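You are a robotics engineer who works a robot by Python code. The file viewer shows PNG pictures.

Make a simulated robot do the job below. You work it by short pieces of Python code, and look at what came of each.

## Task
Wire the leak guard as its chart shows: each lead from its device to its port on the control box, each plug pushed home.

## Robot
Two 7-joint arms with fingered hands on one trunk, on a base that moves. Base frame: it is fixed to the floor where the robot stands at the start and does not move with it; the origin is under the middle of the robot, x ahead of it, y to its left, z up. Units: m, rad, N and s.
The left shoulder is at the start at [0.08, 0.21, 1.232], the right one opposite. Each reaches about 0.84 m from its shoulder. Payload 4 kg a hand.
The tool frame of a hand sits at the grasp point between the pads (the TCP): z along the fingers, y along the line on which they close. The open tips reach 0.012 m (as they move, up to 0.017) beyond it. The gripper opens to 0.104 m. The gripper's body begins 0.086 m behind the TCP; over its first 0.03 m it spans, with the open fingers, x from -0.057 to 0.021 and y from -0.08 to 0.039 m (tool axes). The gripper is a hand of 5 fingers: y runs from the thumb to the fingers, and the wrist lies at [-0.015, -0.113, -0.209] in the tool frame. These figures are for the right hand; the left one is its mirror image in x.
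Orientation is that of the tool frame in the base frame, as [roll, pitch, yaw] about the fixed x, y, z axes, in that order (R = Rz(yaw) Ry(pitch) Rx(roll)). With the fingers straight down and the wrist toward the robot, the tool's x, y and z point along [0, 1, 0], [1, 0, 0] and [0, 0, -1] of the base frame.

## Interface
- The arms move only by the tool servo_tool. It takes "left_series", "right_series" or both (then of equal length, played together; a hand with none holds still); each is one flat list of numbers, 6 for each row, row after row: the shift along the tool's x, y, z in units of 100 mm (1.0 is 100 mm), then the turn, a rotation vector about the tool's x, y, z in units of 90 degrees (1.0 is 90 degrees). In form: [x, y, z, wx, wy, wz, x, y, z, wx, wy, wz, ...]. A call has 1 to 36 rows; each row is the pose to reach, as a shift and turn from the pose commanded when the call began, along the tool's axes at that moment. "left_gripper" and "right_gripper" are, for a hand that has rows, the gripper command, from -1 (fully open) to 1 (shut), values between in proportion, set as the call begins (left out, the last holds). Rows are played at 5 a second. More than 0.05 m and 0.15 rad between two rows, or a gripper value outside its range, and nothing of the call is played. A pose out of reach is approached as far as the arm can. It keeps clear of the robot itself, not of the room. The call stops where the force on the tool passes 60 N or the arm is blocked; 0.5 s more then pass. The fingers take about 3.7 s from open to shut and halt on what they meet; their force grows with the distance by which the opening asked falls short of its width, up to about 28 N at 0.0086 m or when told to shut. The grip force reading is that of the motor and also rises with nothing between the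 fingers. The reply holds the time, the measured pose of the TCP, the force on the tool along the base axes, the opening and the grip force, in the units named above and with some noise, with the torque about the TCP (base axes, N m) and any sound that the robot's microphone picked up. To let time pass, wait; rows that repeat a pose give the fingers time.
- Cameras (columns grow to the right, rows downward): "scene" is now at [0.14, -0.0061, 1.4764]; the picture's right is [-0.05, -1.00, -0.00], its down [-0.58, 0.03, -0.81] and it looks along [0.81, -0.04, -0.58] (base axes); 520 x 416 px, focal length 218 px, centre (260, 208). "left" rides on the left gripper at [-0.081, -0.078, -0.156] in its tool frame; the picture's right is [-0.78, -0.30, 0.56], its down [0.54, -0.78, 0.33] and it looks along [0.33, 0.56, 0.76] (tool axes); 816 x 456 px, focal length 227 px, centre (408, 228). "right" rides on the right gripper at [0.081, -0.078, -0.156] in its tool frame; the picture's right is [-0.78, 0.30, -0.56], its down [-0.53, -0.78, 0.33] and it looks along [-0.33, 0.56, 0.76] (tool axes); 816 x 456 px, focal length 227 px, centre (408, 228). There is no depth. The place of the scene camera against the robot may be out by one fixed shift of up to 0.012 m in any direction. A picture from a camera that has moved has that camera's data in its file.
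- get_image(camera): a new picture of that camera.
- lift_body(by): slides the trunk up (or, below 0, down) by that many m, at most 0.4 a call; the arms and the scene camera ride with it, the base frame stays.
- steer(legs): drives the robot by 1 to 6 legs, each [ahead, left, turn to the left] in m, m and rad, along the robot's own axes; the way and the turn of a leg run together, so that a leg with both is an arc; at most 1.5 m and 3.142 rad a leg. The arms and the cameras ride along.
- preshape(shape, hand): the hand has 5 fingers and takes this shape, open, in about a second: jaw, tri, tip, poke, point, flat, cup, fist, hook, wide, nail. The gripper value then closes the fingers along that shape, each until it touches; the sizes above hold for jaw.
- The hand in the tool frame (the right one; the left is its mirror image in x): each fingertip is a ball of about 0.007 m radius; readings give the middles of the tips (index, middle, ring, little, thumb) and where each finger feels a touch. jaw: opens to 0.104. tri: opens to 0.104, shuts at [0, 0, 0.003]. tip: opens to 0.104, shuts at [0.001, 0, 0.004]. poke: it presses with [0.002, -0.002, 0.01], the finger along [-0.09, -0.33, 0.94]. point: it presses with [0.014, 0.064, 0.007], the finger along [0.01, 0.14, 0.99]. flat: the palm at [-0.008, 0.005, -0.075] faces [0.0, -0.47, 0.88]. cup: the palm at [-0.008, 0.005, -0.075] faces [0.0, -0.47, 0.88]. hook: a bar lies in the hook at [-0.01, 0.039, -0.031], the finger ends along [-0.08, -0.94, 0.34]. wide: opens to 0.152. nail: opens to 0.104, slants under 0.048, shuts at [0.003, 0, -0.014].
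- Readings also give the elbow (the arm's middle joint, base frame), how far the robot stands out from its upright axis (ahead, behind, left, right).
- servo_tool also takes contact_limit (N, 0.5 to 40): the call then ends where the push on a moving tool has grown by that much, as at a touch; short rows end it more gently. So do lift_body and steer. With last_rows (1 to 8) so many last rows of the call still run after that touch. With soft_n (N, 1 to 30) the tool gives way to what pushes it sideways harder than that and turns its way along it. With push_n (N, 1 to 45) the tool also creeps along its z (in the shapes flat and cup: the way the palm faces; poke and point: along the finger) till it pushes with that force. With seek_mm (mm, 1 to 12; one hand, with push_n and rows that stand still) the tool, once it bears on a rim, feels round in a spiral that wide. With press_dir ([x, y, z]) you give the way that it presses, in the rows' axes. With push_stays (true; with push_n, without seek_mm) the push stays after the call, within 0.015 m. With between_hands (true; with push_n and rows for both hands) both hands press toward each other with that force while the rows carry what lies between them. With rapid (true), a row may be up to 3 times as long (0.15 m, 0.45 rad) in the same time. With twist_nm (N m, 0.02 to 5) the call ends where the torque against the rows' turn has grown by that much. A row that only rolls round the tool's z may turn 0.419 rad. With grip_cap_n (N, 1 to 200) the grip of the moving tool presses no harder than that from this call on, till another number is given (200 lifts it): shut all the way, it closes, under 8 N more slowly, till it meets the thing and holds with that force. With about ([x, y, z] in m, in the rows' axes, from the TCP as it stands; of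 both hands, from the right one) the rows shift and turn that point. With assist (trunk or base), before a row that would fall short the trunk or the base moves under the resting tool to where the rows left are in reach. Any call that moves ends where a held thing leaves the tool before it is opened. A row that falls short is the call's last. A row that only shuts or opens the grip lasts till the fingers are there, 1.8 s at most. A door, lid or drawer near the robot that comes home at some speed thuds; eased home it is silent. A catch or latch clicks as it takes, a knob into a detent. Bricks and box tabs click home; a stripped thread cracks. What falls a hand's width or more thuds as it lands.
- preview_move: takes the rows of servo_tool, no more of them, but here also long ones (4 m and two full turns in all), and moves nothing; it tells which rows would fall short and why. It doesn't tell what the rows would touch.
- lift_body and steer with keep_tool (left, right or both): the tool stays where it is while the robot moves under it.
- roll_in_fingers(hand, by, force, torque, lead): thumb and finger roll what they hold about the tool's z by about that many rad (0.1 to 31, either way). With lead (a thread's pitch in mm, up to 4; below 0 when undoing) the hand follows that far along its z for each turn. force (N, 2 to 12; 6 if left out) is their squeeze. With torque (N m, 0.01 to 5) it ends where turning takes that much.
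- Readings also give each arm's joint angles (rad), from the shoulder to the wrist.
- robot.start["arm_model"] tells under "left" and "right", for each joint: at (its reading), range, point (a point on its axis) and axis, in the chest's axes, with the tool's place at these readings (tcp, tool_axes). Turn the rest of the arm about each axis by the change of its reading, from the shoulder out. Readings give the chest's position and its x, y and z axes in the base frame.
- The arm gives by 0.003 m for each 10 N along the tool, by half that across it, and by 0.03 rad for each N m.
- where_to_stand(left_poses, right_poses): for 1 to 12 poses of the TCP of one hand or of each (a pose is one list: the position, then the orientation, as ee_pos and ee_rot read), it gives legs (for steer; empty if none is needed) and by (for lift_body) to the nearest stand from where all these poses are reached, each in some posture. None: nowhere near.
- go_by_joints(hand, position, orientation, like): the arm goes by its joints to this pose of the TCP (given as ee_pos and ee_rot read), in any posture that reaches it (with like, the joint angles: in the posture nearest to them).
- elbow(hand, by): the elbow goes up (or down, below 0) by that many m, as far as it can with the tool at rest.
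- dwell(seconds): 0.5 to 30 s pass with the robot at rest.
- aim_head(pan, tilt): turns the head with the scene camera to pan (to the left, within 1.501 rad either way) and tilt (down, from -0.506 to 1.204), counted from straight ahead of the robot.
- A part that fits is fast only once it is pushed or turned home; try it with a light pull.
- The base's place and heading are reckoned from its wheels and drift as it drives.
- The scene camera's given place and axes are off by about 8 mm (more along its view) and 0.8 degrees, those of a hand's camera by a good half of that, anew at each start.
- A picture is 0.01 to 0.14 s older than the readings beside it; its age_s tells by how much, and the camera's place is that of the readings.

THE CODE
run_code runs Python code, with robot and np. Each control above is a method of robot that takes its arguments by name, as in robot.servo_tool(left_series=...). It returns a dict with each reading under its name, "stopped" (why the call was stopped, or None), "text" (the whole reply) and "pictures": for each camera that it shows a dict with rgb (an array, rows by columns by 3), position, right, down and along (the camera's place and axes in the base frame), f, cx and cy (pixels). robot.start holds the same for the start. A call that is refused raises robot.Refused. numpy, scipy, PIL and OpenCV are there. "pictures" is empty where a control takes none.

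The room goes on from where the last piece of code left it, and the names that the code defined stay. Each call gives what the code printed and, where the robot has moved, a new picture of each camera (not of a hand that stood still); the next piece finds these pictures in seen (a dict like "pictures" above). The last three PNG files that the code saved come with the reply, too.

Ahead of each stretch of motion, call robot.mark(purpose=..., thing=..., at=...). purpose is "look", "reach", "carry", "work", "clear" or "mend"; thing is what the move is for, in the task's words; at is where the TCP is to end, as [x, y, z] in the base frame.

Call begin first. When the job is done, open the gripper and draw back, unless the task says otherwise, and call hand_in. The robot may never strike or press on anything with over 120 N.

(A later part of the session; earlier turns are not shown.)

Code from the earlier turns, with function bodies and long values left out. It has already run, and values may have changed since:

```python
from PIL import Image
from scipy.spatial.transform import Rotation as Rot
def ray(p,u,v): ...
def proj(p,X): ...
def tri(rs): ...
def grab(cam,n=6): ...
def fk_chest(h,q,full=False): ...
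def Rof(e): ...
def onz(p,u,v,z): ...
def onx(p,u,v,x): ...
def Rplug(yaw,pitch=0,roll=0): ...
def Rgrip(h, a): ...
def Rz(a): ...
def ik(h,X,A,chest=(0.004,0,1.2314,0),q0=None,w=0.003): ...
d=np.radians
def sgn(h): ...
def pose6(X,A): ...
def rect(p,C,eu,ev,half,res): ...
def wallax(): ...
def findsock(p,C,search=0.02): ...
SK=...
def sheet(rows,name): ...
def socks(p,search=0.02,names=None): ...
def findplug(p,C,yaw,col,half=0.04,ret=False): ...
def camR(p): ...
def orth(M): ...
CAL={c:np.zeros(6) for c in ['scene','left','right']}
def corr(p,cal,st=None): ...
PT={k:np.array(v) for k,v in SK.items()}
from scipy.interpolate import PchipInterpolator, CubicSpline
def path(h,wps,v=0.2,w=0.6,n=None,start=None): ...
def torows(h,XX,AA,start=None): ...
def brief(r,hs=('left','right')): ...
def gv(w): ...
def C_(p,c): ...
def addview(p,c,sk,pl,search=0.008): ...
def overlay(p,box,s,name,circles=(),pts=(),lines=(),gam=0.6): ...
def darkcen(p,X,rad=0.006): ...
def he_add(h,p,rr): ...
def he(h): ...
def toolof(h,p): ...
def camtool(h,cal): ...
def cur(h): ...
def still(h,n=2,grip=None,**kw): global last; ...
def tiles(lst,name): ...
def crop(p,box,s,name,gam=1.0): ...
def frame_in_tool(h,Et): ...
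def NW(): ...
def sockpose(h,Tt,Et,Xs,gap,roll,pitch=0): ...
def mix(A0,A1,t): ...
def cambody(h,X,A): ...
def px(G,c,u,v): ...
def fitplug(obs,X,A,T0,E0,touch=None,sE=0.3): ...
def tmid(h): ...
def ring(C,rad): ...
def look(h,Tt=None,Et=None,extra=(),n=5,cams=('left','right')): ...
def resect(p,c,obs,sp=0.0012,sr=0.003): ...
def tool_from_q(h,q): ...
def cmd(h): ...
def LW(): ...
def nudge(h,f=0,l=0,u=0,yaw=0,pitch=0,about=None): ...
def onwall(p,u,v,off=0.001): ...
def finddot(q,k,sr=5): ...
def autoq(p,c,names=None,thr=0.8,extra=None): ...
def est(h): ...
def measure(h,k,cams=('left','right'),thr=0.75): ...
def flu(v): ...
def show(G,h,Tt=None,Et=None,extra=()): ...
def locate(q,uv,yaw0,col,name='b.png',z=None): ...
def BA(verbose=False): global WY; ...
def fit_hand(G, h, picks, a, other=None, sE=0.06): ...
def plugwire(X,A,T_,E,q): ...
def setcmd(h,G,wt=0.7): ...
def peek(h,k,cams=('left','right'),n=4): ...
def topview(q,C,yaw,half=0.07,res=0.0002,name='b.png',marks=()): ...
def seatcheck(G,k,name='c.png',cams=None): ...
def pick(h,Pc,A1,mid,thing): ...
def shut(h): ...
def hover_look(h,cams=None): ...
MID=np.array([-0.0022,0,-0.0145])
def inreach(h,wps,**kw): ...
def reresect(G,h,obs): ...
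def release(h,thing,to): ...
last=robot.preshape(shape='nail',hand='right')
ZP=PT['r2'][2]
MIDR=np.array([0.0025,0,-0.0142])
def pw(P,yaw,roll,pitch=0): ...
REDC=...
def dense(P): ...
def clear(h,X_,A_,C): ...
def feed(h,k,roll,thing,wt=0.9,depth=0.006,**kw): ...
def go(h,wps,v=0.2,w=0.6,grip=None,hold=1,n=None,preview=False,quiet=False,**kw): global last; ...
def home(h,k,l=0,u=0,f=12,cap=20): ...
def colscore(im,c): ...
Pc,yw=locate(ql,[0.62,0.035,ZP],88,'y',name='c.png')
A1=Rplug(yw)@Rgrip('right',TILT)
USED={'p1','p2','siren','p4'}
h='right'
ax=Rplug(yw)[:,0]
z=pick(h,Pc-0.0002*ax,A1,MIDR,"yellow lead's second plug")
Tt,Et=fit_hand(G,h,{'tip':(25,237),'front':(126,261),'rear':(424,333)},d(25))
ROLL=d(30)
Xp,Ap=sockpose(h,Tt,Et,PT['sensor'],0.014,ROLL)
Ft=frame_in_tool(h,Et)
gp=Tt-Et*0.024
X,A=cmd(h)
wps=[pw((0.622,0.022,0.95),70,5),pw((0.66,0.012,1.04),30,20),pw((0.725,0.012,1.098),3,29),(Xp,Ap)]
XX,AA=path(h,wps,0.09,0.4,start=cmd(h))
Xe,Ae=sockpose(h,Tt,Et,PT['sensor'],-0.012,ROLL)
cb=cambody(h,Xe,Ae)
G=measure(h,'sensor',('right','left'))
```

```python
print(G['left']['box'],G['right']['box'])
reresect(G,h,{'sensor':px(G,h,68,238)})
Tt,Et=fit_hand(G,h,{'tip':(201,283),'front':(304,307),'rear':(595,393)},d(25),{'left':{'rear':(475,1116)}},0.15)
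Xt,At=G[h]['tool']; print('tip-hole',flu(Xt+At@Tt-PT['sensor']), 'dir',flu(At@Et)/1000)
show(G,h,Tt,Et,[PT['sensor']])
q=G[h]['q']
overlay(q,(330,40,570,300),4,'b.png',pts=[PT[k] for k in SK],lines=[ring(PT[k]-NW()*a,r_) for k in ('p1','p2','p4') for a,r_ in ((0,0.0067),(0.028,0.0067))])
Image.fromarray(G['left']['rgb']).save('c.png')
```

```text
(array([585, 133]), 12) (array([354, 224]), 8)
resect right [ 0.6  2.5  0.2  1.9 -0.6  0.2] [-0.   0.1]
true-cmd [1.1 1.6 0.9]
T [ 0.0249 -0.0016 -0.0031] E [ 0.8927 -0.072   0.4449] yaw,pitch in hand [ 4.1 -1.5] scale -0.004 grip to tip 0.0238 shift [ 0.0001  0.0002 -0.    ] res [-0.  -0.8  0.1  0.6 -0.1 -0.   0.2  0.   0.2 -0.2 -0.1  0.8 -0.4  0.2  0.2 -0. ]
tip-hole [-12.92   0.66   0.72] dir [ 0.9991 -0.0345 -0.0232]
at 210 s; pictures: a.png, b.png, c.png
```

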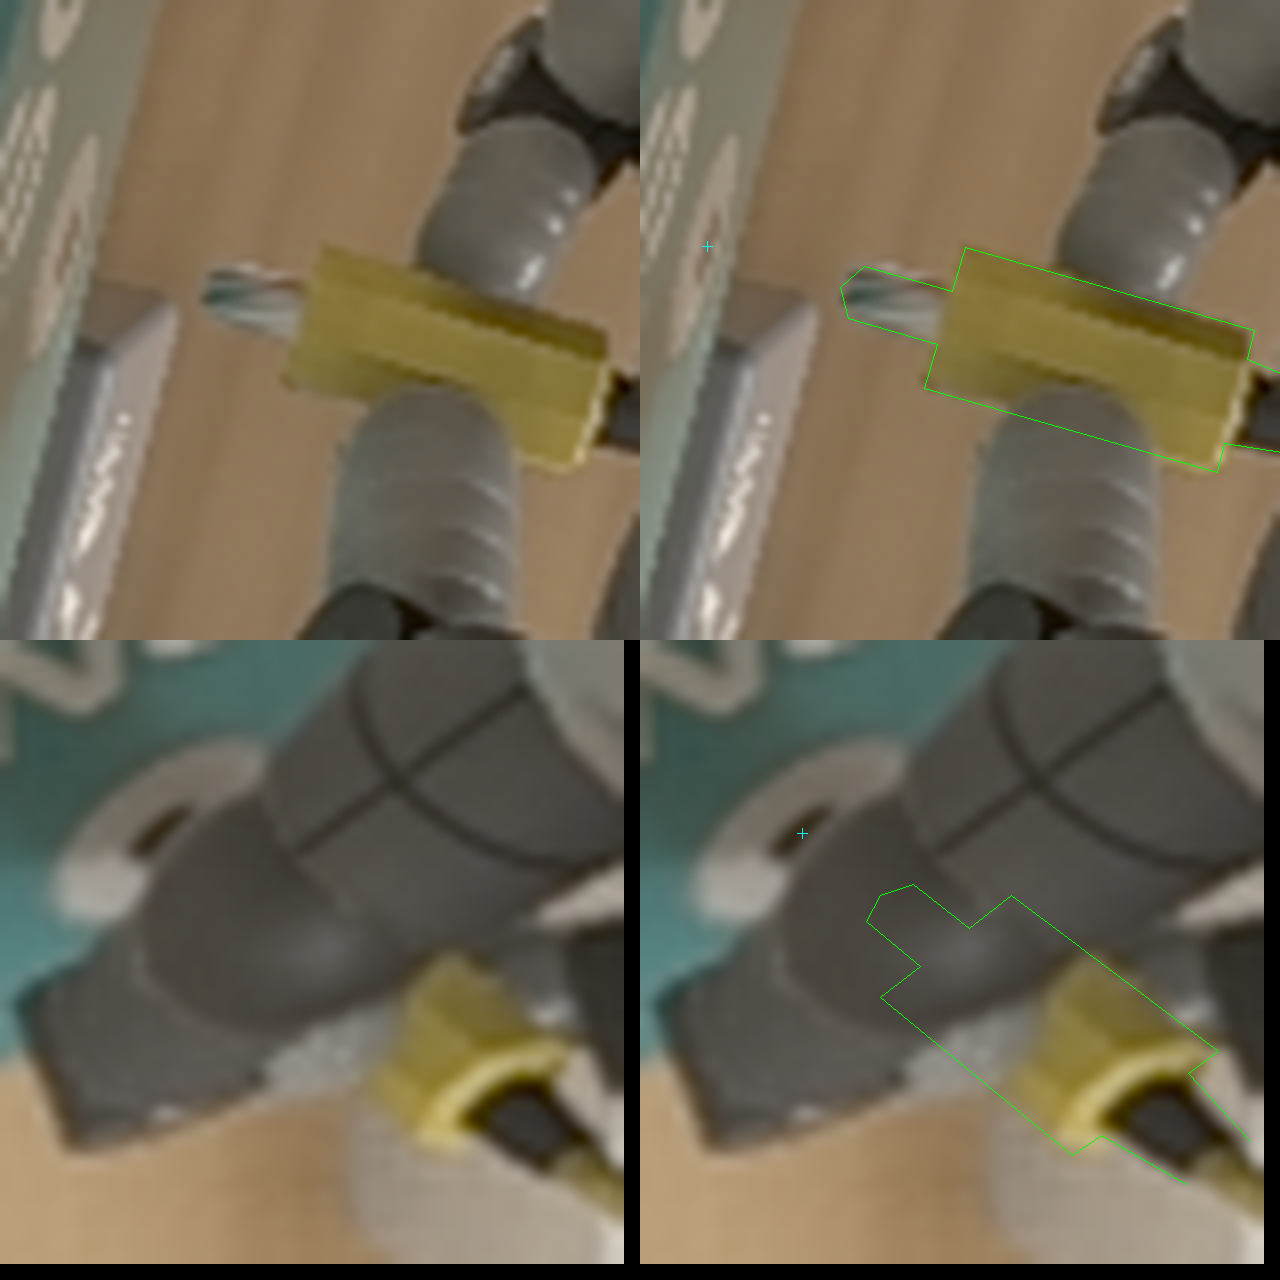

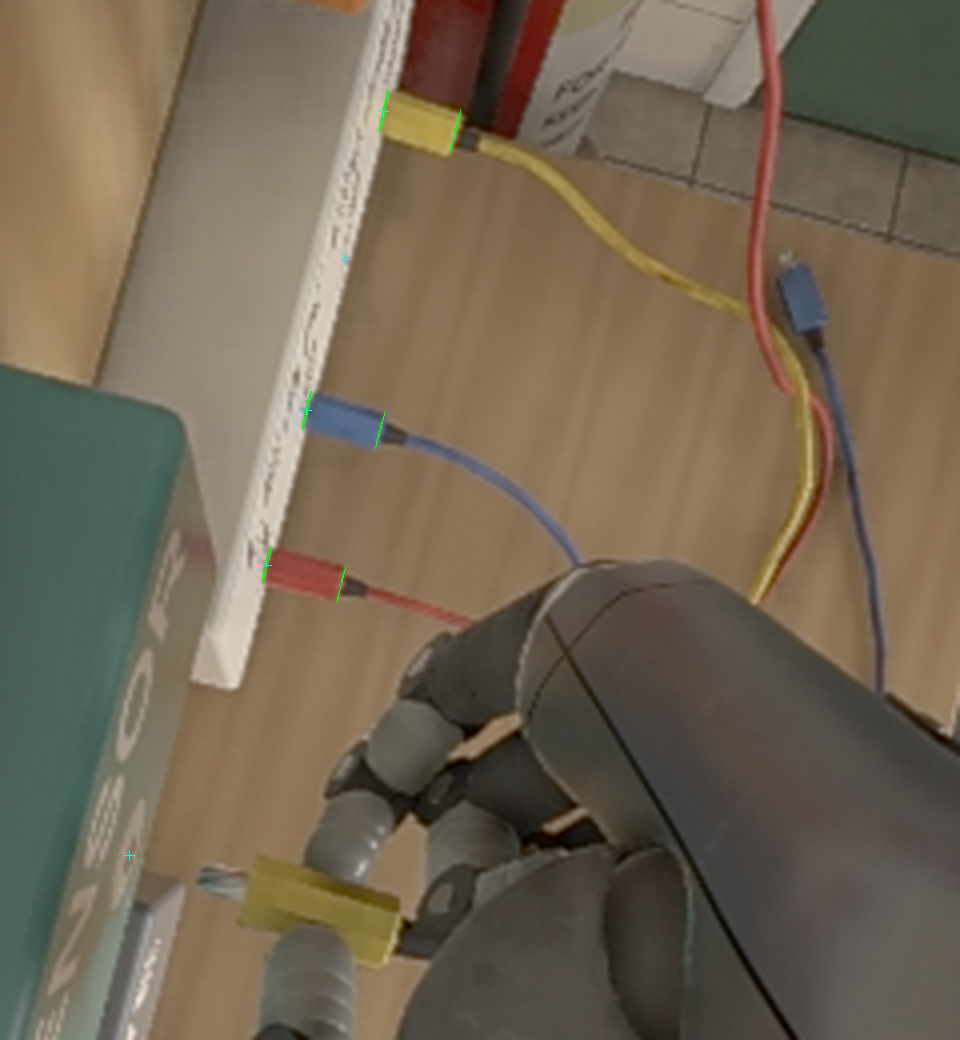

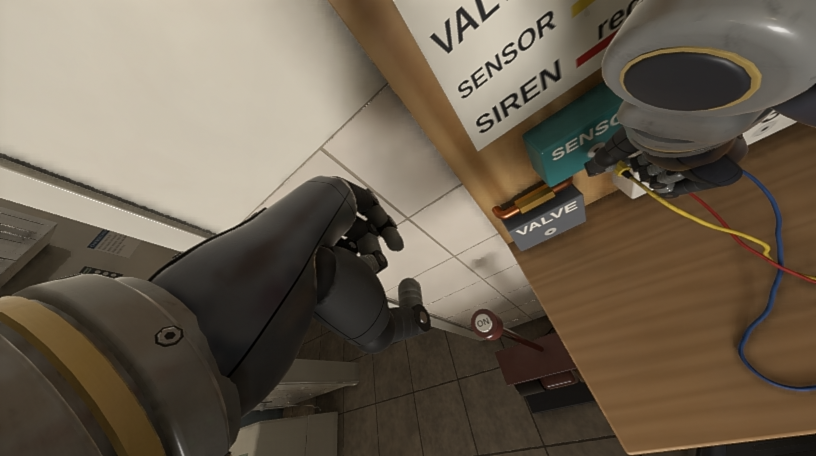

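```python
feed(h,'sensor',ROLL,"yellow plug into the sensor",depth=0.0055,grip=1.0,grip_cap_n=16)
G=peek(h,'sensor',('right','left'))
```

```text
stopped: None clock 213.2
right [0.7821, 0.0139, 1.0907] [-2.58, -0.358, -0.346] F [-3.7, -2.2, -2.9] M [0.04, -0.04, -0.06] w 0.0072 g 16.1 
   q [-0.958, 1.484, 0.827, 0.658, -1.215, -1.719, 2.311] elb [0.4289, -0.078, 1.1929] chest z 1.2334 
   tips [[0.0077, 0.0099, -0.0125], [-0.0082, -0.0015, -0.0575], [-0.0252, -0.0041, -0.0667], [-0.0366, -0.0042, -0.07], [0.0033, -0.013, -0.0155]]
   left_mean force : [-0.03, 0.19, 0.13]
   right_mean force : [-3.4, -0.62, -0.7]
   right_touch : [[0.0089, 0.0049, -0.0099], None, None, None, [0.0066, -0.0085, -0.011]]
   right joints allow a turn about the tool's z of : [0.698, -5.411]
   err mm [-3.  -4.3 -1.4] deg [-0.    0.22 -0.18]
   valve [0.8 0.8] 0.92;   p3 [1.2 1. ] 0.96;
resect left [ 0.5  0.2  0.5 -0.3 -2.1  0.6] [-0.1 -0.   0.  -0. ]
tip-hole est [ 2.67 -4.48 -1.43] cmd [5.5 0.  0. ]
at 213 s; pictures: scene, right, a.png
```

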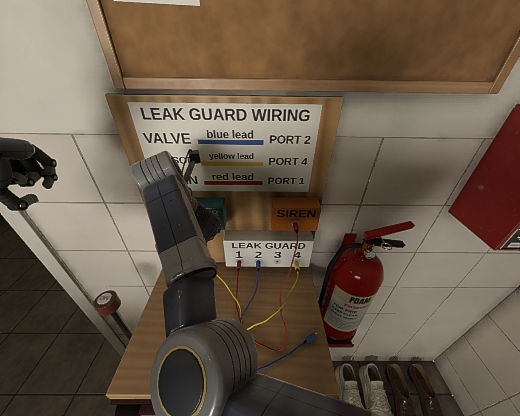

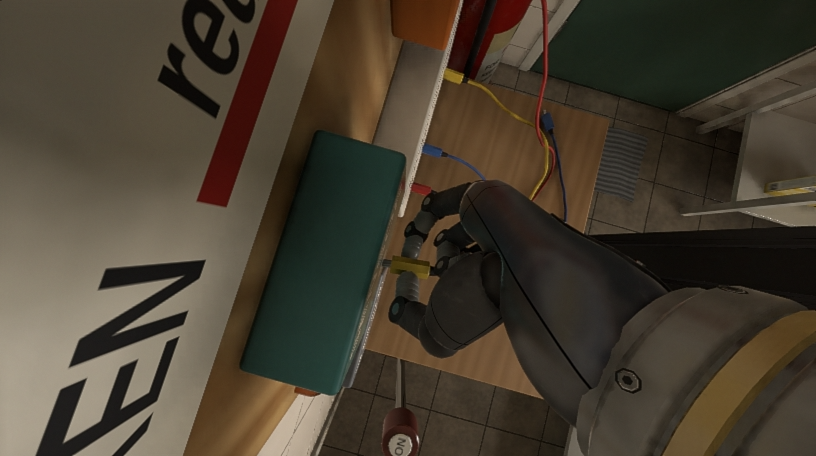

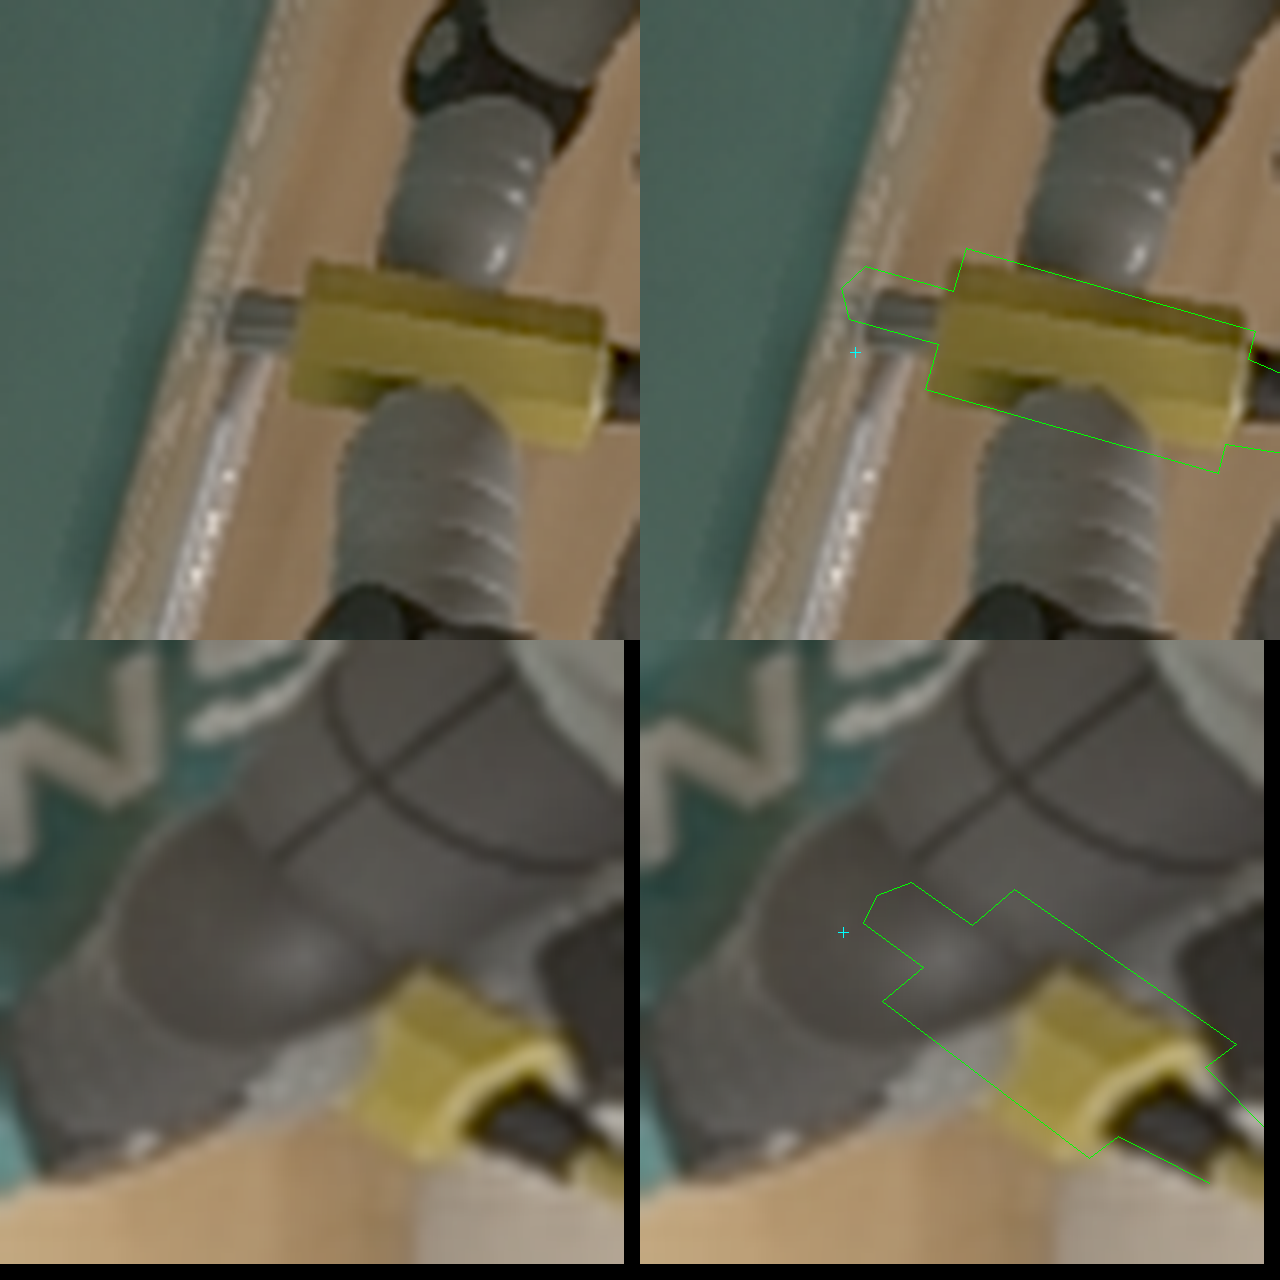

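```python
X,A=cmd(h); print('thumb side',flu(-A[:,1])/1000)
reresect(G,h,{'sensor':px(G,h,228,316)})
T2,E2=fit_hand(G,h,{'front':(301,331),'rear':(596,382)},Et,{'left':{'rear':(503,1103)}},0.15)
Xt,At=G[h]['tool']; print('tip-hole',flu(Xt+At@T2-PT['sensor']), 'dir',flu(At@E2)/1000,'grip pt',flu(Xt+At@(T2-E2*0.022)-PT['sensor']))
```

```text
thumb side [0.072  0.8638 0.4987]
resect right [ 0.2  3.1  0.2  2.1 -0.2  0.1] [-0.   0.1]
true-cmd [-2.4 -1.5 -1.2]
T [ 0.0242 -0.0035 -0.0021] E [ 0.8528 -0.1568  0.4982] yaw,pitch in hand [ 4.9 -3.8] scale -0.009 grip to tip 0.0185 shift [-0.0001 -0.0003  0.    ] res [-0.1 -0.3  0.2 -0.1 -0.3  0.1  0.3 -0.4 -0.3  0.4 -0.1 -0.2 -0.4  0.1]
tip-hole [ 3.11  0.5  -1.33] dir [ 0.9943  0.1049 -0.0174] grip pt [-18.76  -1.8   -0.95]
at 213 s; pictures: none, as the robot has not moved
```

```python
ok=home(h,'sensor',l=1.8,u=1.3,f=12,cap=14); print(ok)
G=peek(h,'sensor',('right','left'))
```

```text
stopped: None clock 216.0
right [0.7922, 0.0172, 1.0914] [-2.582, -0.357, -0.346] F [-8.9, -4.1, -3.0] M [0.04, -0.06, -0.11] w 0.0072 g 14.0 
   q [-0.916, 1.515, 0.827, 0.564, -1.208, -1.702, 2.347] elb [0.4387, -0.085, 1.2042] chest z 1.2338 
   tips [[0.0077, 0.0109, -0.013], [-0.0082, -0.0015, -0.0575], [-0.0252, -0.0041, -0.0667], [-0.0366, -0.0042, -0.07], [0.0042, -0.0128, -0.0172]]
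   left_mean force : [0.24, 0.25, -0.23]
   right_mean force : [-9.24, -3.44, -3.33]
   right_touch : [[0.0111, 0.0056, -0.0088], None, None, None, [0.0071, -0.0069, -0.0116]]
   right joints allow a turn about the tool's z of : [0.524, -5.061]
   heard : snap
   err mm [-5.4 -2.4 -2. ] deg [-0.05  0.29 -0.26]
stopped: None clock 217.7
right [0.7922, 0.0166, 1.0914] [-2.578, -0.36, -0.345] F [0.1, -2.6, -2.2] M [-0.01, 0.0, 0.03] w 0.0065 g 13.8 
   q [-0.932, 1.504, 0.822, 0.602, -1.208, -1.707, 2.332] elb [0.4341, -0.0815, 1.2014] chest z 1.2337 
   tips [[0.006, 0.011, -0.0117], [-0.0082, -0.0015, -0.0575], [-0.0252, -0.0041, -0.0667], [-0.0366, -0.0042, -0.07], [0.0047, -0.0129, -0.0152]]
   left_mean force : [-0.09, 0.15, -0.03]
   right_mean force : [-0.38, -2.15, -3.62]
   right_touch : [[0.0084, 0.0066, -0.0098], None, None, None, [0.007, -0.0077, -0.0123]]
   right joints allow a turn about the tool's z of : [0.698, -5.236]
   err mm [-0.2 -3.  -1.7] deg [ 0.06  0.05 -0.12]
True
   valve [0.6 0.1] 0.91;   p3 [0.4 0.4] 0.96;
resect left [-0.   0.6  0.7 -0.1 -0.8 -0.1] [-0.2  0.1  0.1 -0.1]
tip-hole est [11.28 -0.77 -0.44] cmd [11.38  2.34  1.3 ]
at 218 s; pictures: scene, right, a.png
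```

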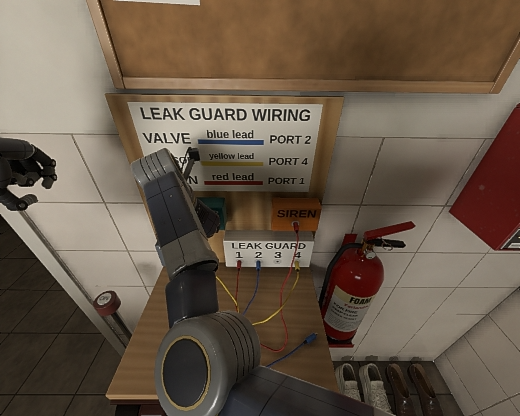

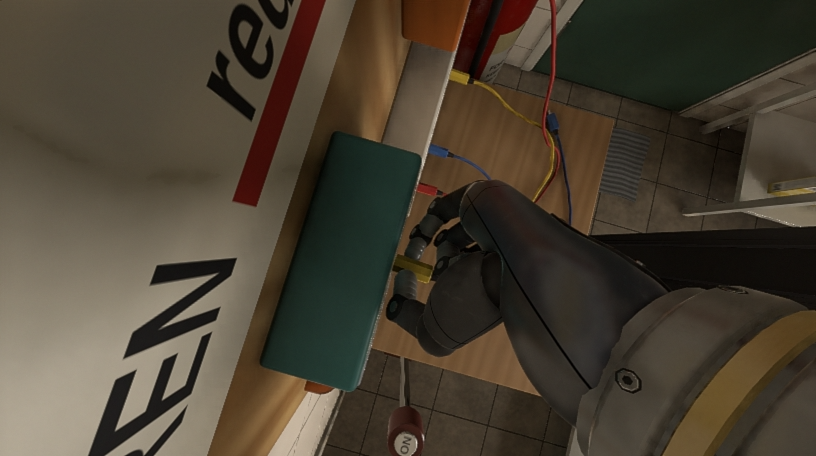

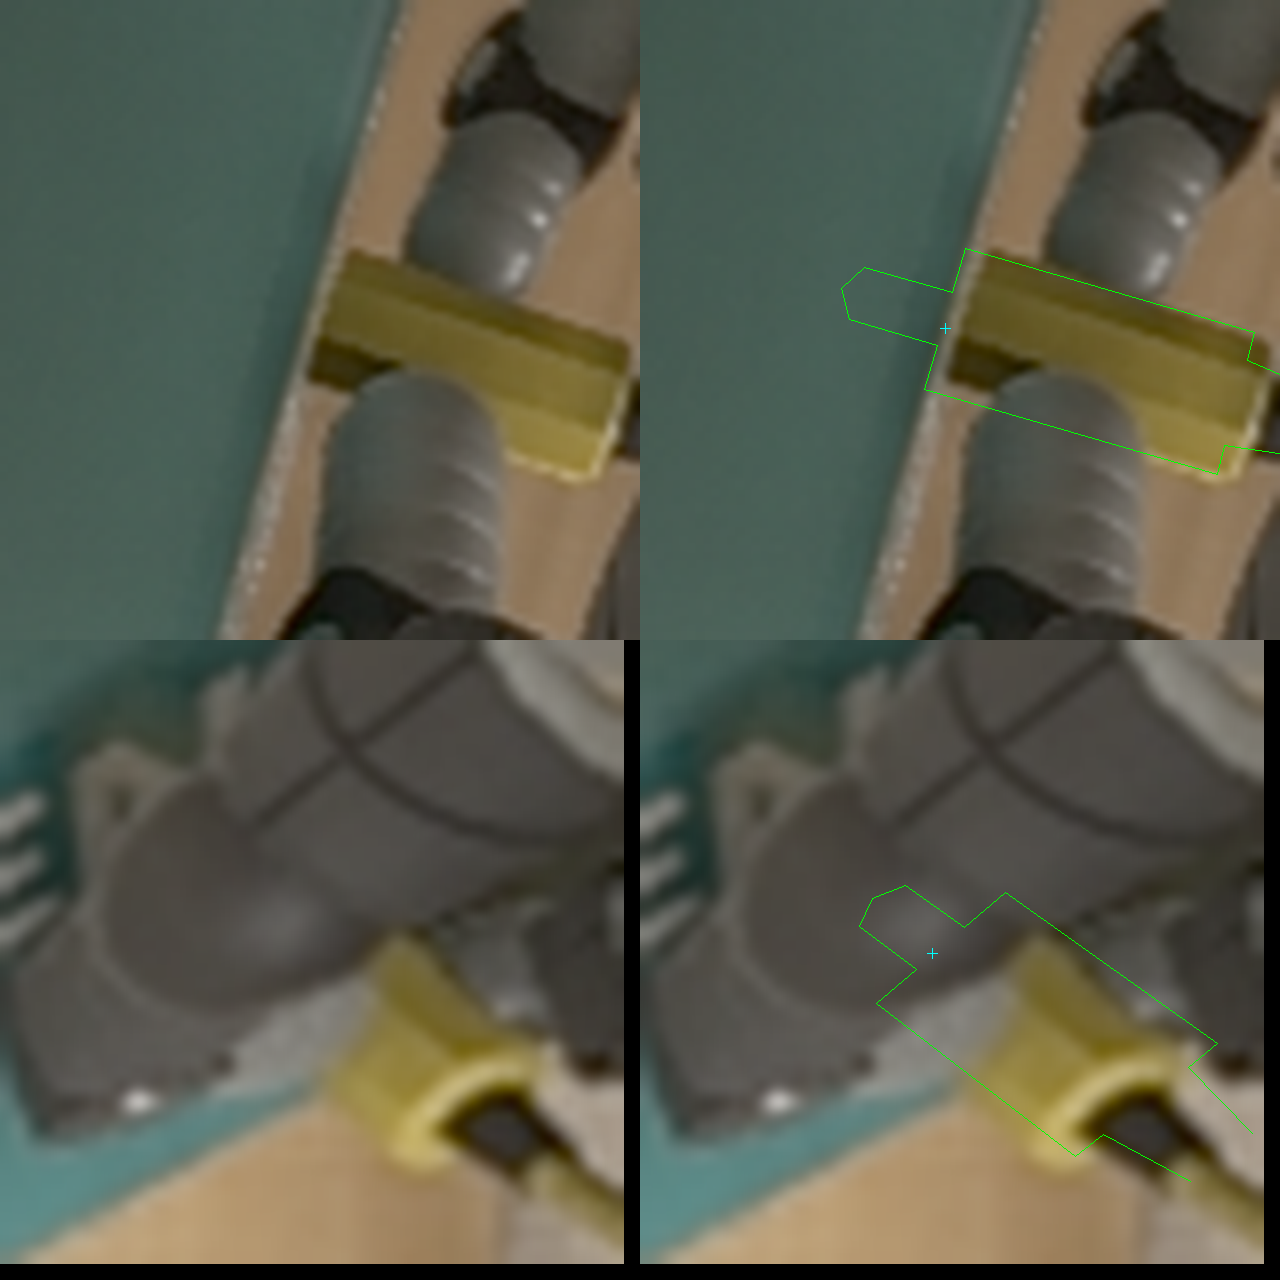

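```python
go(h,[nudge(h,-2.3,-1.2,-1.5)],v=0.012,hold=2)
G=peek(h,'sensor',('right',))
Apk=Rot.from_euler('z',d(10)).as_matrix()@np.array([[0,1,0],[1,0,0],[0,0,-1.]]).T; Xpk=np.array([0.62,-0.48,1.23])
X,A=cmd(h); Xb=X-A[:,2]*0.035-NW()*0.02
wps=[(Xb,A),((0.71,-0.04,1.19),mix(A,Apk,0.2)),((0.65,-0.25,1.24),mix(A,Apk,0.6)),(Xpk,Apk)]
print(inreach(h,wps,v=0.16,w=0.55),len(path(h,wps,0.16,0.55,start=cmd(h))[0]))
ct=camtool(h,CAL[h])
for P in (PT['valve'],np.array([0.59,-0.265,0.8886])): print(proj(ct,Apk.T@(P-Xpk)))
```

```text
stopped: None clock 219.6
right [0.7878, 0.0158, 1.0895] [-2.582, -0.357, -0.344] F [-0.9, -2.7, -4.3] M [0.13, 0.06, -0.08] w 0.0071 g 14.0 
   q [-0.942, 1.492, 0.822, 0.625, -1.206, -1.712, 2.323] elb [0.431, -0.0836, 1.1971] chest z 1.2344 
   tips [[0.0109, 0.0104, -0.0121], [-0.0082, -0.0015, -0.0575], [-0.0252, -0.0041, -0.0667], [-0.0366, -0.0042, -0.07], [0.0066, -0.0137, -0.0147]]
   left_mean force : [-0.26, -0.08, -0.38]
   right_mean force : [1.0, -0.78, -1.94]
   right_touch : [[0.0131, 0.0039, -0.0079], None, None, None, [0.009, -0.0081, -0.0105]]
   right joints allow a turn about the tool's z of : [0.698, -5.411]
   err mm [-1.4 -2.8 -2. ] deg [-0.02  0.31 -0.14]
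tip-hole est [ 7.85 -1.73 -2.32] cmd [ 9.08  1.14 -0.2 ]
True 23
[107.3538  -2.4191]
[187.149  244.4508]
at 220 s; pictures: scene, right, a.png
```

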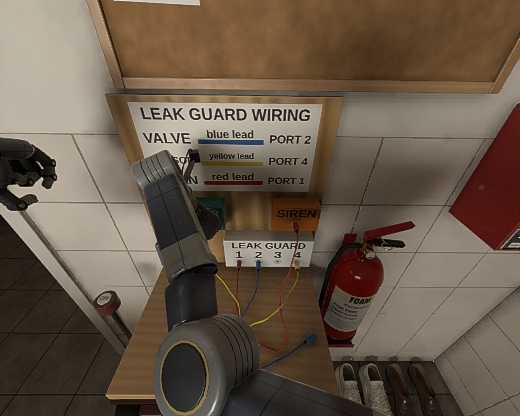

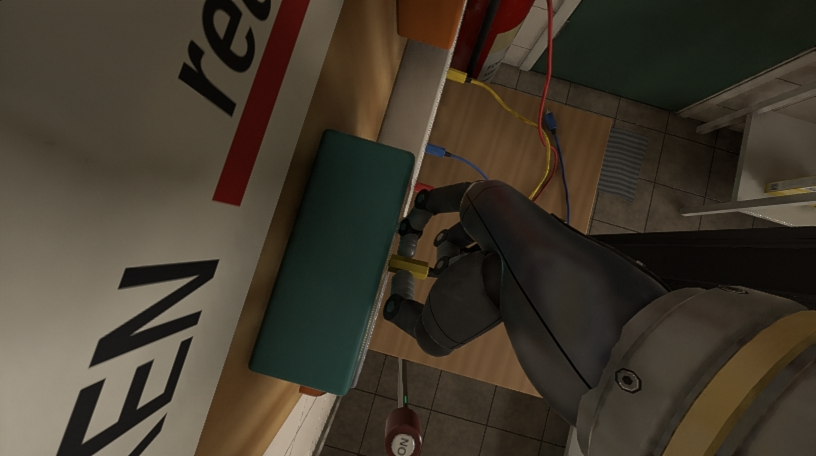

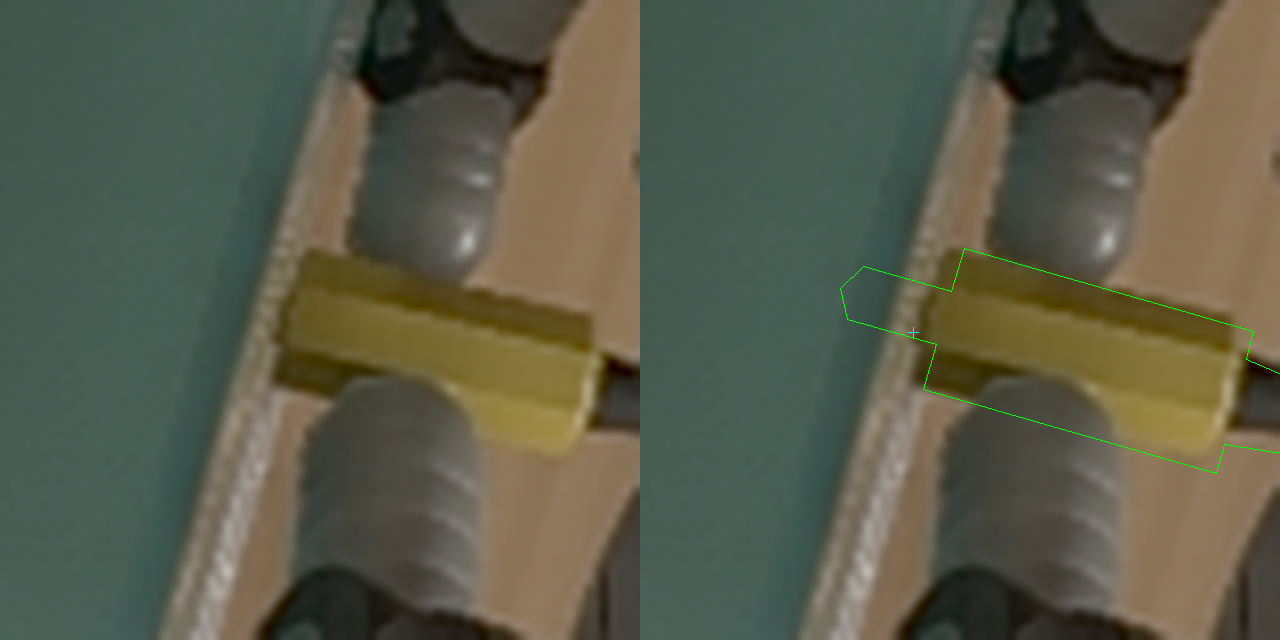

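```python
Apk=Rot.from_euler('yz',[-d(10),d(15)]).as_matrix()@np.array([[0,1,0],[1,0,0],[0,0,-1.]]).T; Xpk=np.array([0.62,-0.48,1.23])
for P in (PT['valve'],np.array([0.59,-0.265,0.8886])): print(proj(ct,Apk.T@(P-Xpk)))
X,A=cmd(h); Xb=X-A[:,2]*0.035-NW()*0.02
wps=[(Xb,A),((0.71,-0.04,1.19),mix(A,Apk,0.2)),((0.65,-0.25,1.24),mix(A,Apk,0.6)),(Xpk,Apk)]
assert inreach(h,wps,v=0.16,w=0.55)
Xb,A=release(h,"yellow plug in the sensor",Xpk)
USED.add('sensor')
assert last[h+'_width']>0.02
wps[0]=(Xb,A)
go(h,wps,v=0.16,w=0.55,hold=1)
G={c:grab(c,5) for c in ('left','right','scene')}
for c in G: autoq(G[c],c,[k for k in SK if k not in USED],0.8)
seatcheck(G,'sensor',cams=('left','scene'))
tiles([(G['scene'],(140,180,350,400),5)],'a.png')
Image.fromarray(G['left']['rgb']).save('b.png')
```

```text
[133.1754  42.9683]
[165.7628 266.5934]
   err mm [-1.5 -1.7 -0.5] deg [-0.01  0.12 -0.05]
0.025 None [0.0, 0.0, 0.0]
stopped: None clock 230.1
right [0.6187, -0.4821, 1.2266] [2.966, -0.004, 1.832] F [0.0, -0.5, -0.6] M [0.05, 0.02, -0.01] w 0.025 g 0.0 
   q [1.401, 1.459, -0.689, 1.789, 1.578, -1.634, 0.077] elb [0.3076, -0.6266, 1.1858] chest z 1.2331 
   tips [[0.0021, 0.0197, -0.0138], [-0.0092, -0.0038, -0.0468], [-0.0249, -0.0072, -0.0561], [-0.0372, -0.0081, -0.0621], [0.0033, -0.0203, -0.0147]]
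   right joints allow a turn about the tool's z of : [1.047, -1.396]
   err mm [-1.2 -2.1 -3. ] deg [ 0.23  0.01 -0.08]
   valve [ 0.  -0.5] 0.91;   p3 [ 0.2 -0.4] 0.96;
resect left [-0.2  0.2 -0.1  0.   0.9  1. ] [ 0.   0.1 -0.  -0. ]
   valve [ 0.4 -0.6] 0.92;   p3 [ 0.1 -0.5] 0.97;
resect right [-0.2 -0.3 -0.1 -0.9  0.8  0.7] [-0.  0.  0.  0.]
   valve [ 0.  -0.1] 0.85;   p3 [0.1 0. ] 0.9;
resect scene [ 0.1  0.1 -0.1 -0.1  0.2  0.4] [ 0.1  0.  -0.1 -0. ]
at 230 s; pictures: scene, right, c.png, a.png, b.png
```

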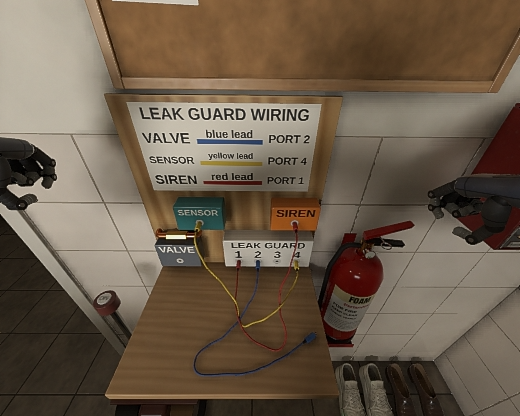

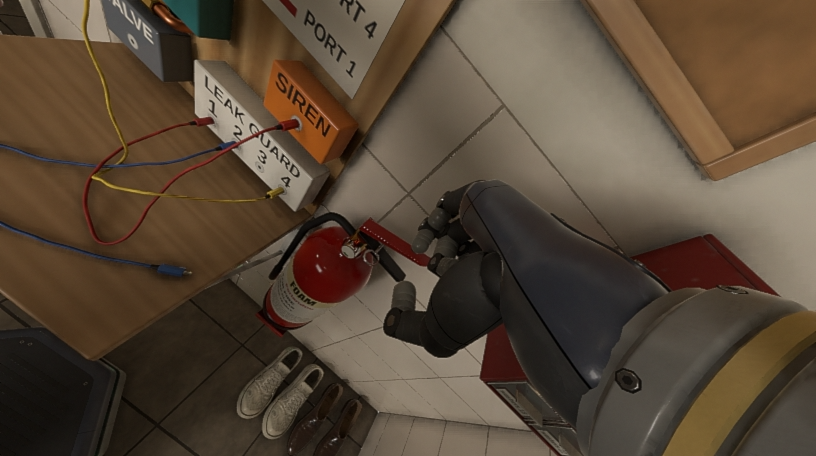

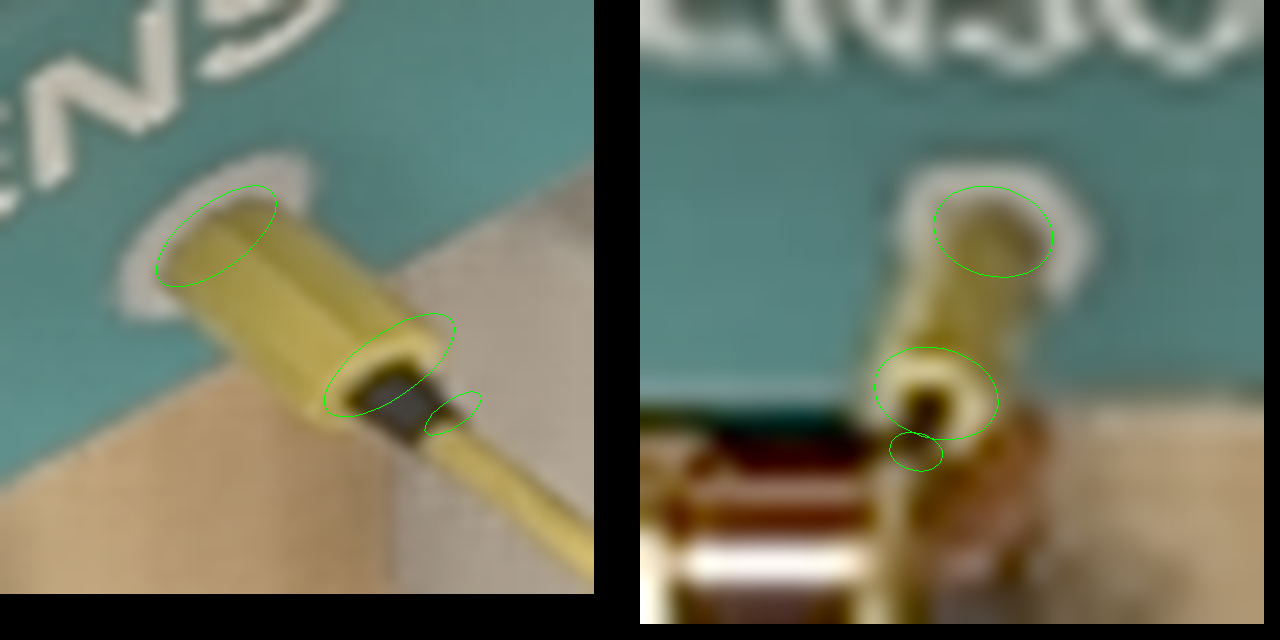

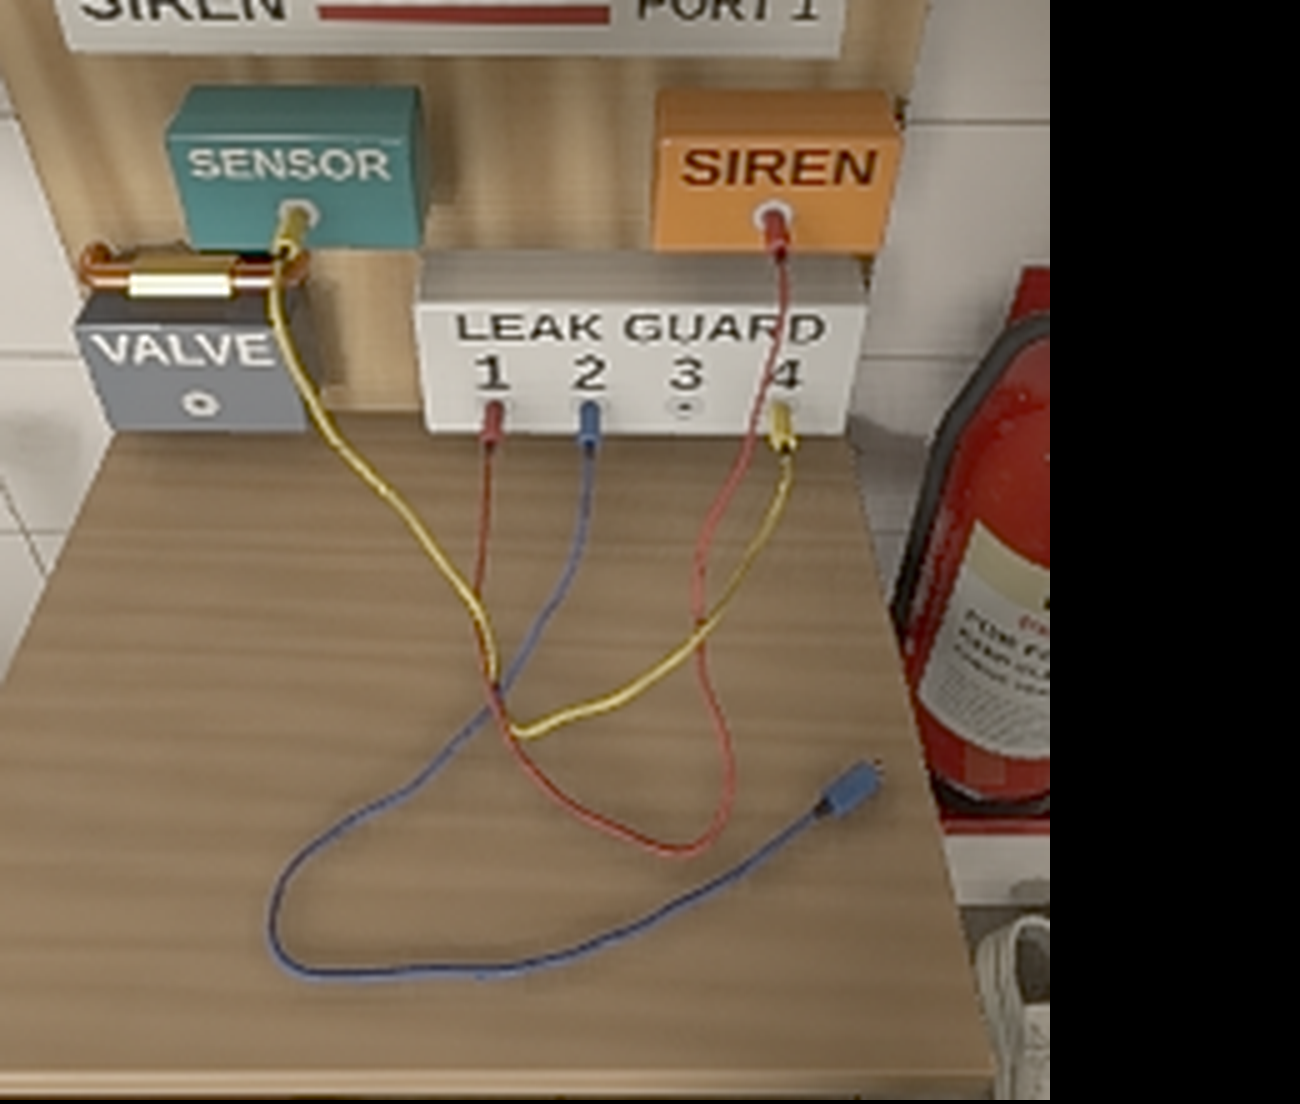

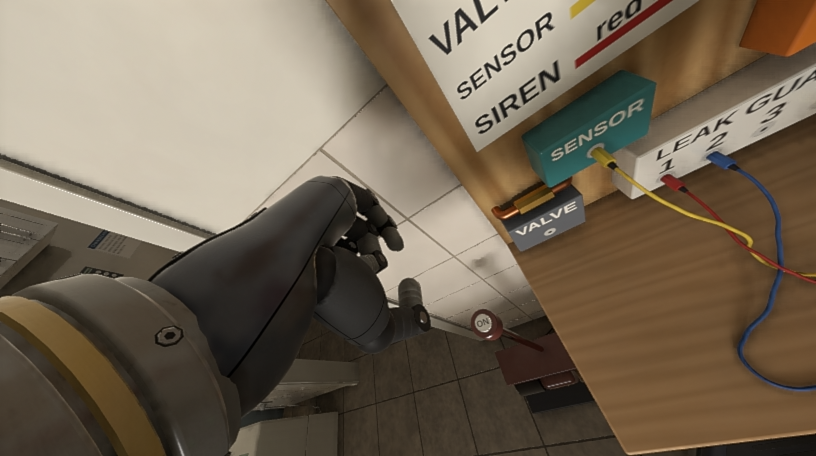

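```python
Pc,yw=locate(G['right']['q'],(172,271),-60,'b','b.png')
print(onz(G['scene']['q'],140+852/5,180+786/5,ZP))
def rayq(q,uv):
    v=q['along']+q['right']*(uv[0]-q['cx'])/q['f']+q['down']*(uv[1]-q['cy'])/q['f']; return v/np.linalg.norm(v)
def pl(p,n):
    p=np.array(p,float); s=np.r_[0,np.cumsum(np.linalg.norm(np.diff(p,axis=0),axis=1))]; return PchipInterpolator(s,p)(np.linspace(0,s[-1],n))
def cable3d(sc,others,z0,z1):
    sc=np.array(sc,float)/5+[140,180]; q=G['scene']['q']; O={c:pl(p,400) for c,p in others.items()}
    zs=np.arange(0.884,1.12,0.002); P=np.array([[onz(q,*u,z) for z in zs] for u in sc]); C=np.zeros(P.shape[:2])
    for c,o in O.items():
        U=np.array([[proj(G[c]['q'],p) for p in row] for row in P]); D=np.linalg.norm(U[:,:,None]-o,axis=3).min(2); ins=(U[...,0]>0)&(U[...,0]<816)&(U[...,1]>0); C+=np.where(ins,np.minimum(D,15)**2,6)
    C[0]+=((zs-z0)/0.002)**2; C[-1]+=((zs-z1)/0.002)**2
    T=((zs[:,None]-zs)/0.008)**2; acc=C[0]; bp=[]
    for i in range(1,len(sc)): m=acc[None]+T; bp.append(m.argmin(1)); acc=m.min(1)+C[i]
    j=[acc.argmin()]
    for b in bp[::-1]: j.append(b[j[-1]])
    return P[np.arange(len(sc)),j[::-1]]
RC=cable3d([(778,258),(783,310),(768,380),(745,460),(710,530),(697,590),(703,690),(730,770),(715,830),(680,853),(610,830),(550,790),(505,725),(480,660),(480,560),(490,450)],{'right':[(283,126),(250,137),(215,156),(180,175),(155,200),(135,230),(115,242),(100,241),(88,220),(86,190),(97,168),(125,147),(160,130),(195,122)]},1.10,0.948)
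YC=cable3d([(283,255),(275,300),(295,370),(335,445),(400,505),(450,570),(485,630),(492,680),(520,735),(600,710),(680,655),(745,570),(785,495),(787,450)],{'right':[(84,0),(88,40),(104,85),(112,120),(126,150),(115,166),(93,178),(125,192),(190,198),(240,201),(270,196)],'left':[(615,166),(650,195),(690,216),(735,232),(752,245),(752,255),(780,268),(816,279)]},1.102,0.948)
print(RC.round(3)); print(YC.round(3))
```

```text
plug [ 0.5885 -0.2758  0.8886] -61.4
[ 0.5909 -0.2779  0.8886]
[[ 0.758 -0.247  1.102]
 [ 0.726 -0.244  1.096]
 [ 0.701 -0.235  1.072]
 [ 0.678 -0.223  1.04 ]
 [ 0.664 -0.206  1.004]
 [ 0.649 -0.199  0.976]
 [ 0.619 -0.201  0.936]
 [ 0.589 -0.212  0.916]
 [ 0.568 -0.203  0.902]
 [ 0.564 -0.186  0.886]
 [ 0.577 -0.153  0.884]
 [ 0.595 -0.123  0.888]
 [ 0.621 -0.1    0.904]
 [ 0.652 -0.085  0.912]
 [ 0.697 -0.085  0.936]
 [ 0.763 -0.088  0.948]]
[[ 0.767  0.012  1.104]
 [ 0.741  0.012  1.096]
 [ 0.716  0.001  1.072]
 [ 0.695 -0.018  1.04 ]
 [ 0.684 -0.048  1.004]
 [ 0.671 -0.072  0.966]
 [ 0.666 -0.088  0.918]
 [ 0.649 -0.091  0.896]
 [ 0.615 -0.107  0.904]
 [ 0.617 -0.149  0.924]
 [ 0.632 -0.19   0.946]
 [ 0.674 -0.229  0.954]
 [ 0.722 -0.26   0.952]
 [ 0.757 -0.268  0.948]]
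at 230 s; pictures: b.png
```

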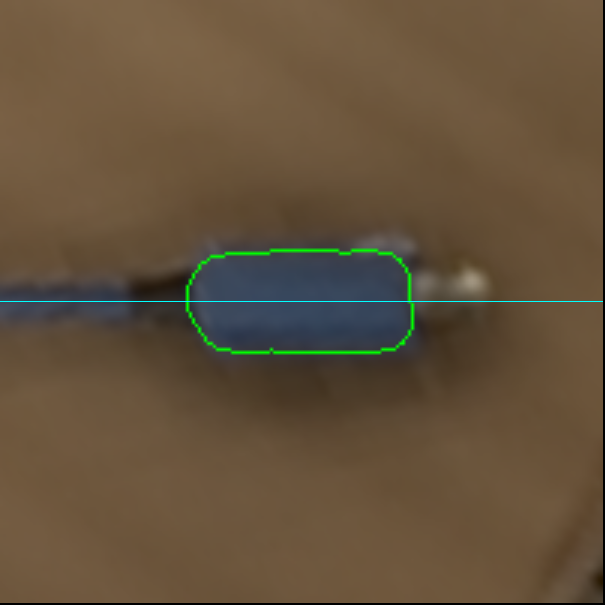

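```python
h='left'; TILT=d(26); ROLL=d(40)
A1=Rplug(yw)@Rgrip(h,TILT); RP=Rplug(yw); Xg=Pc-A1@MID
Xh=Xg+RP@[0.006,-0.024,0.05]
CC=np.r_[dense(RC),dense(YC)]
X,A=cmd(h); print(X,A.round(2),last['left_joint angles'],last['left_elbow'])
wps=[((0.60,0.05,1.17),mix(A,A1,0.3)),((0.55,-0.2,1.02),mix(A,A1,0.85)),(Xh+[-0.004,0.008,0.025],A1),(Xh,A1)]
print(inreach(h,wps,v=0.16,w=0.5))
XX,AA=path(h,wps,0.16,0.5,start=cmd(h)); print(len(XX),[clear(h,x,a,CC) for x,a in zip(XX,AA)][::2])
print(clear(h,Xg,A1,CC))
E_=np.array([-np.cos(d(24.5)),0,np.sin(d(24.5))]); T_=MID+E_*0.024; Ft=frame_in_tool(h,E_); gp=T_-E_*0.024
Xe,Ae=sockpose(h,T_,E_,PT['valve'],-0.012,ROLL); cb=cambody(h,Xe,Ae); print(cb.min(0),cb.max(0),clear(h,Xe,Ae,CC))
car=[pw((0.565,-0.25,0.965),-61,0),pw((0.54,-0.12,0.99),-50,-10),pw((0.58,0.04,0.985),-25,-25),pw((0.69,0.097,0.96),-4,-38),(Xe,Ae)]
allw=wps+[(Xg,A1)]+car
XX,AA=path(h,allw,n=36,start=cmd(h)); print(robot.preview_move(left_series=torows(h,XX,AA,cmd(h)))['text'])
print([clear(h,x,a,CC) for x,a in zip(XX,AA)][18:])
```

```text
[0.675 0.235 1.27 ] [[-0.    0.99  0.15]
 [ 1.    0.    0.  ]
 [ 0.    0.15 -0.99]] [1.23, 1.679, -0.749, 1.634, 1.41, -1.655, 0.372] [0.3571, 0.3739, 1.2532]
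True
23 [(np.float64(0.261), 11), (np.float64(0.224), 11), (np.float64(0.187), 11), (np.float64(0.161), 11), (np.float64(0.145), 11), (np.float64(0.134), 0), (np.float64(0.136), 0), (np.float64(0.128), 11), (np.float64(0.103), 0), (np.float64(0.075), 0), (np.float64(0.06), 12), (np.float64(0.04), 12)]
(np.float64(0.002), 2)
[0.7889 0.1211 1.1169] [0.8258 0.1609 1.1519] (np.float64(0.071), 7)
every row is in reach
left fingertips at the last pose, as now bent (base frame): [[0.789, 0.112, 0.937], [0.766, 0.111, 0.972], [0.747, 0.11, 0.975], [0.734, 0.11, 0.976], [0.788, 0.082, 0.963]]
[(np.float64(-0.0), 12), (np.float64(0.025), 12), (np.float64(0.047), 0), (np.float64(0.061), 0), (np.float64(0.071), 11), (np.float64(0.083), 11), (np.float64(0.09), 11), (np.float64(0.1), 11), (np.float64(0.1), 11), (np.float64(0.106), 11), (np.float64(0.11), 11), (np.float64(0.109), 8), (np.float64(0.099), 8), (np.float64(0.095), 8), (np.float64(0.089), 9), (np.float64(0.087), 6), (np.float64(0.076), 6), (np.float64(0.071), 7)]
at 230 s; pictures: scene
```

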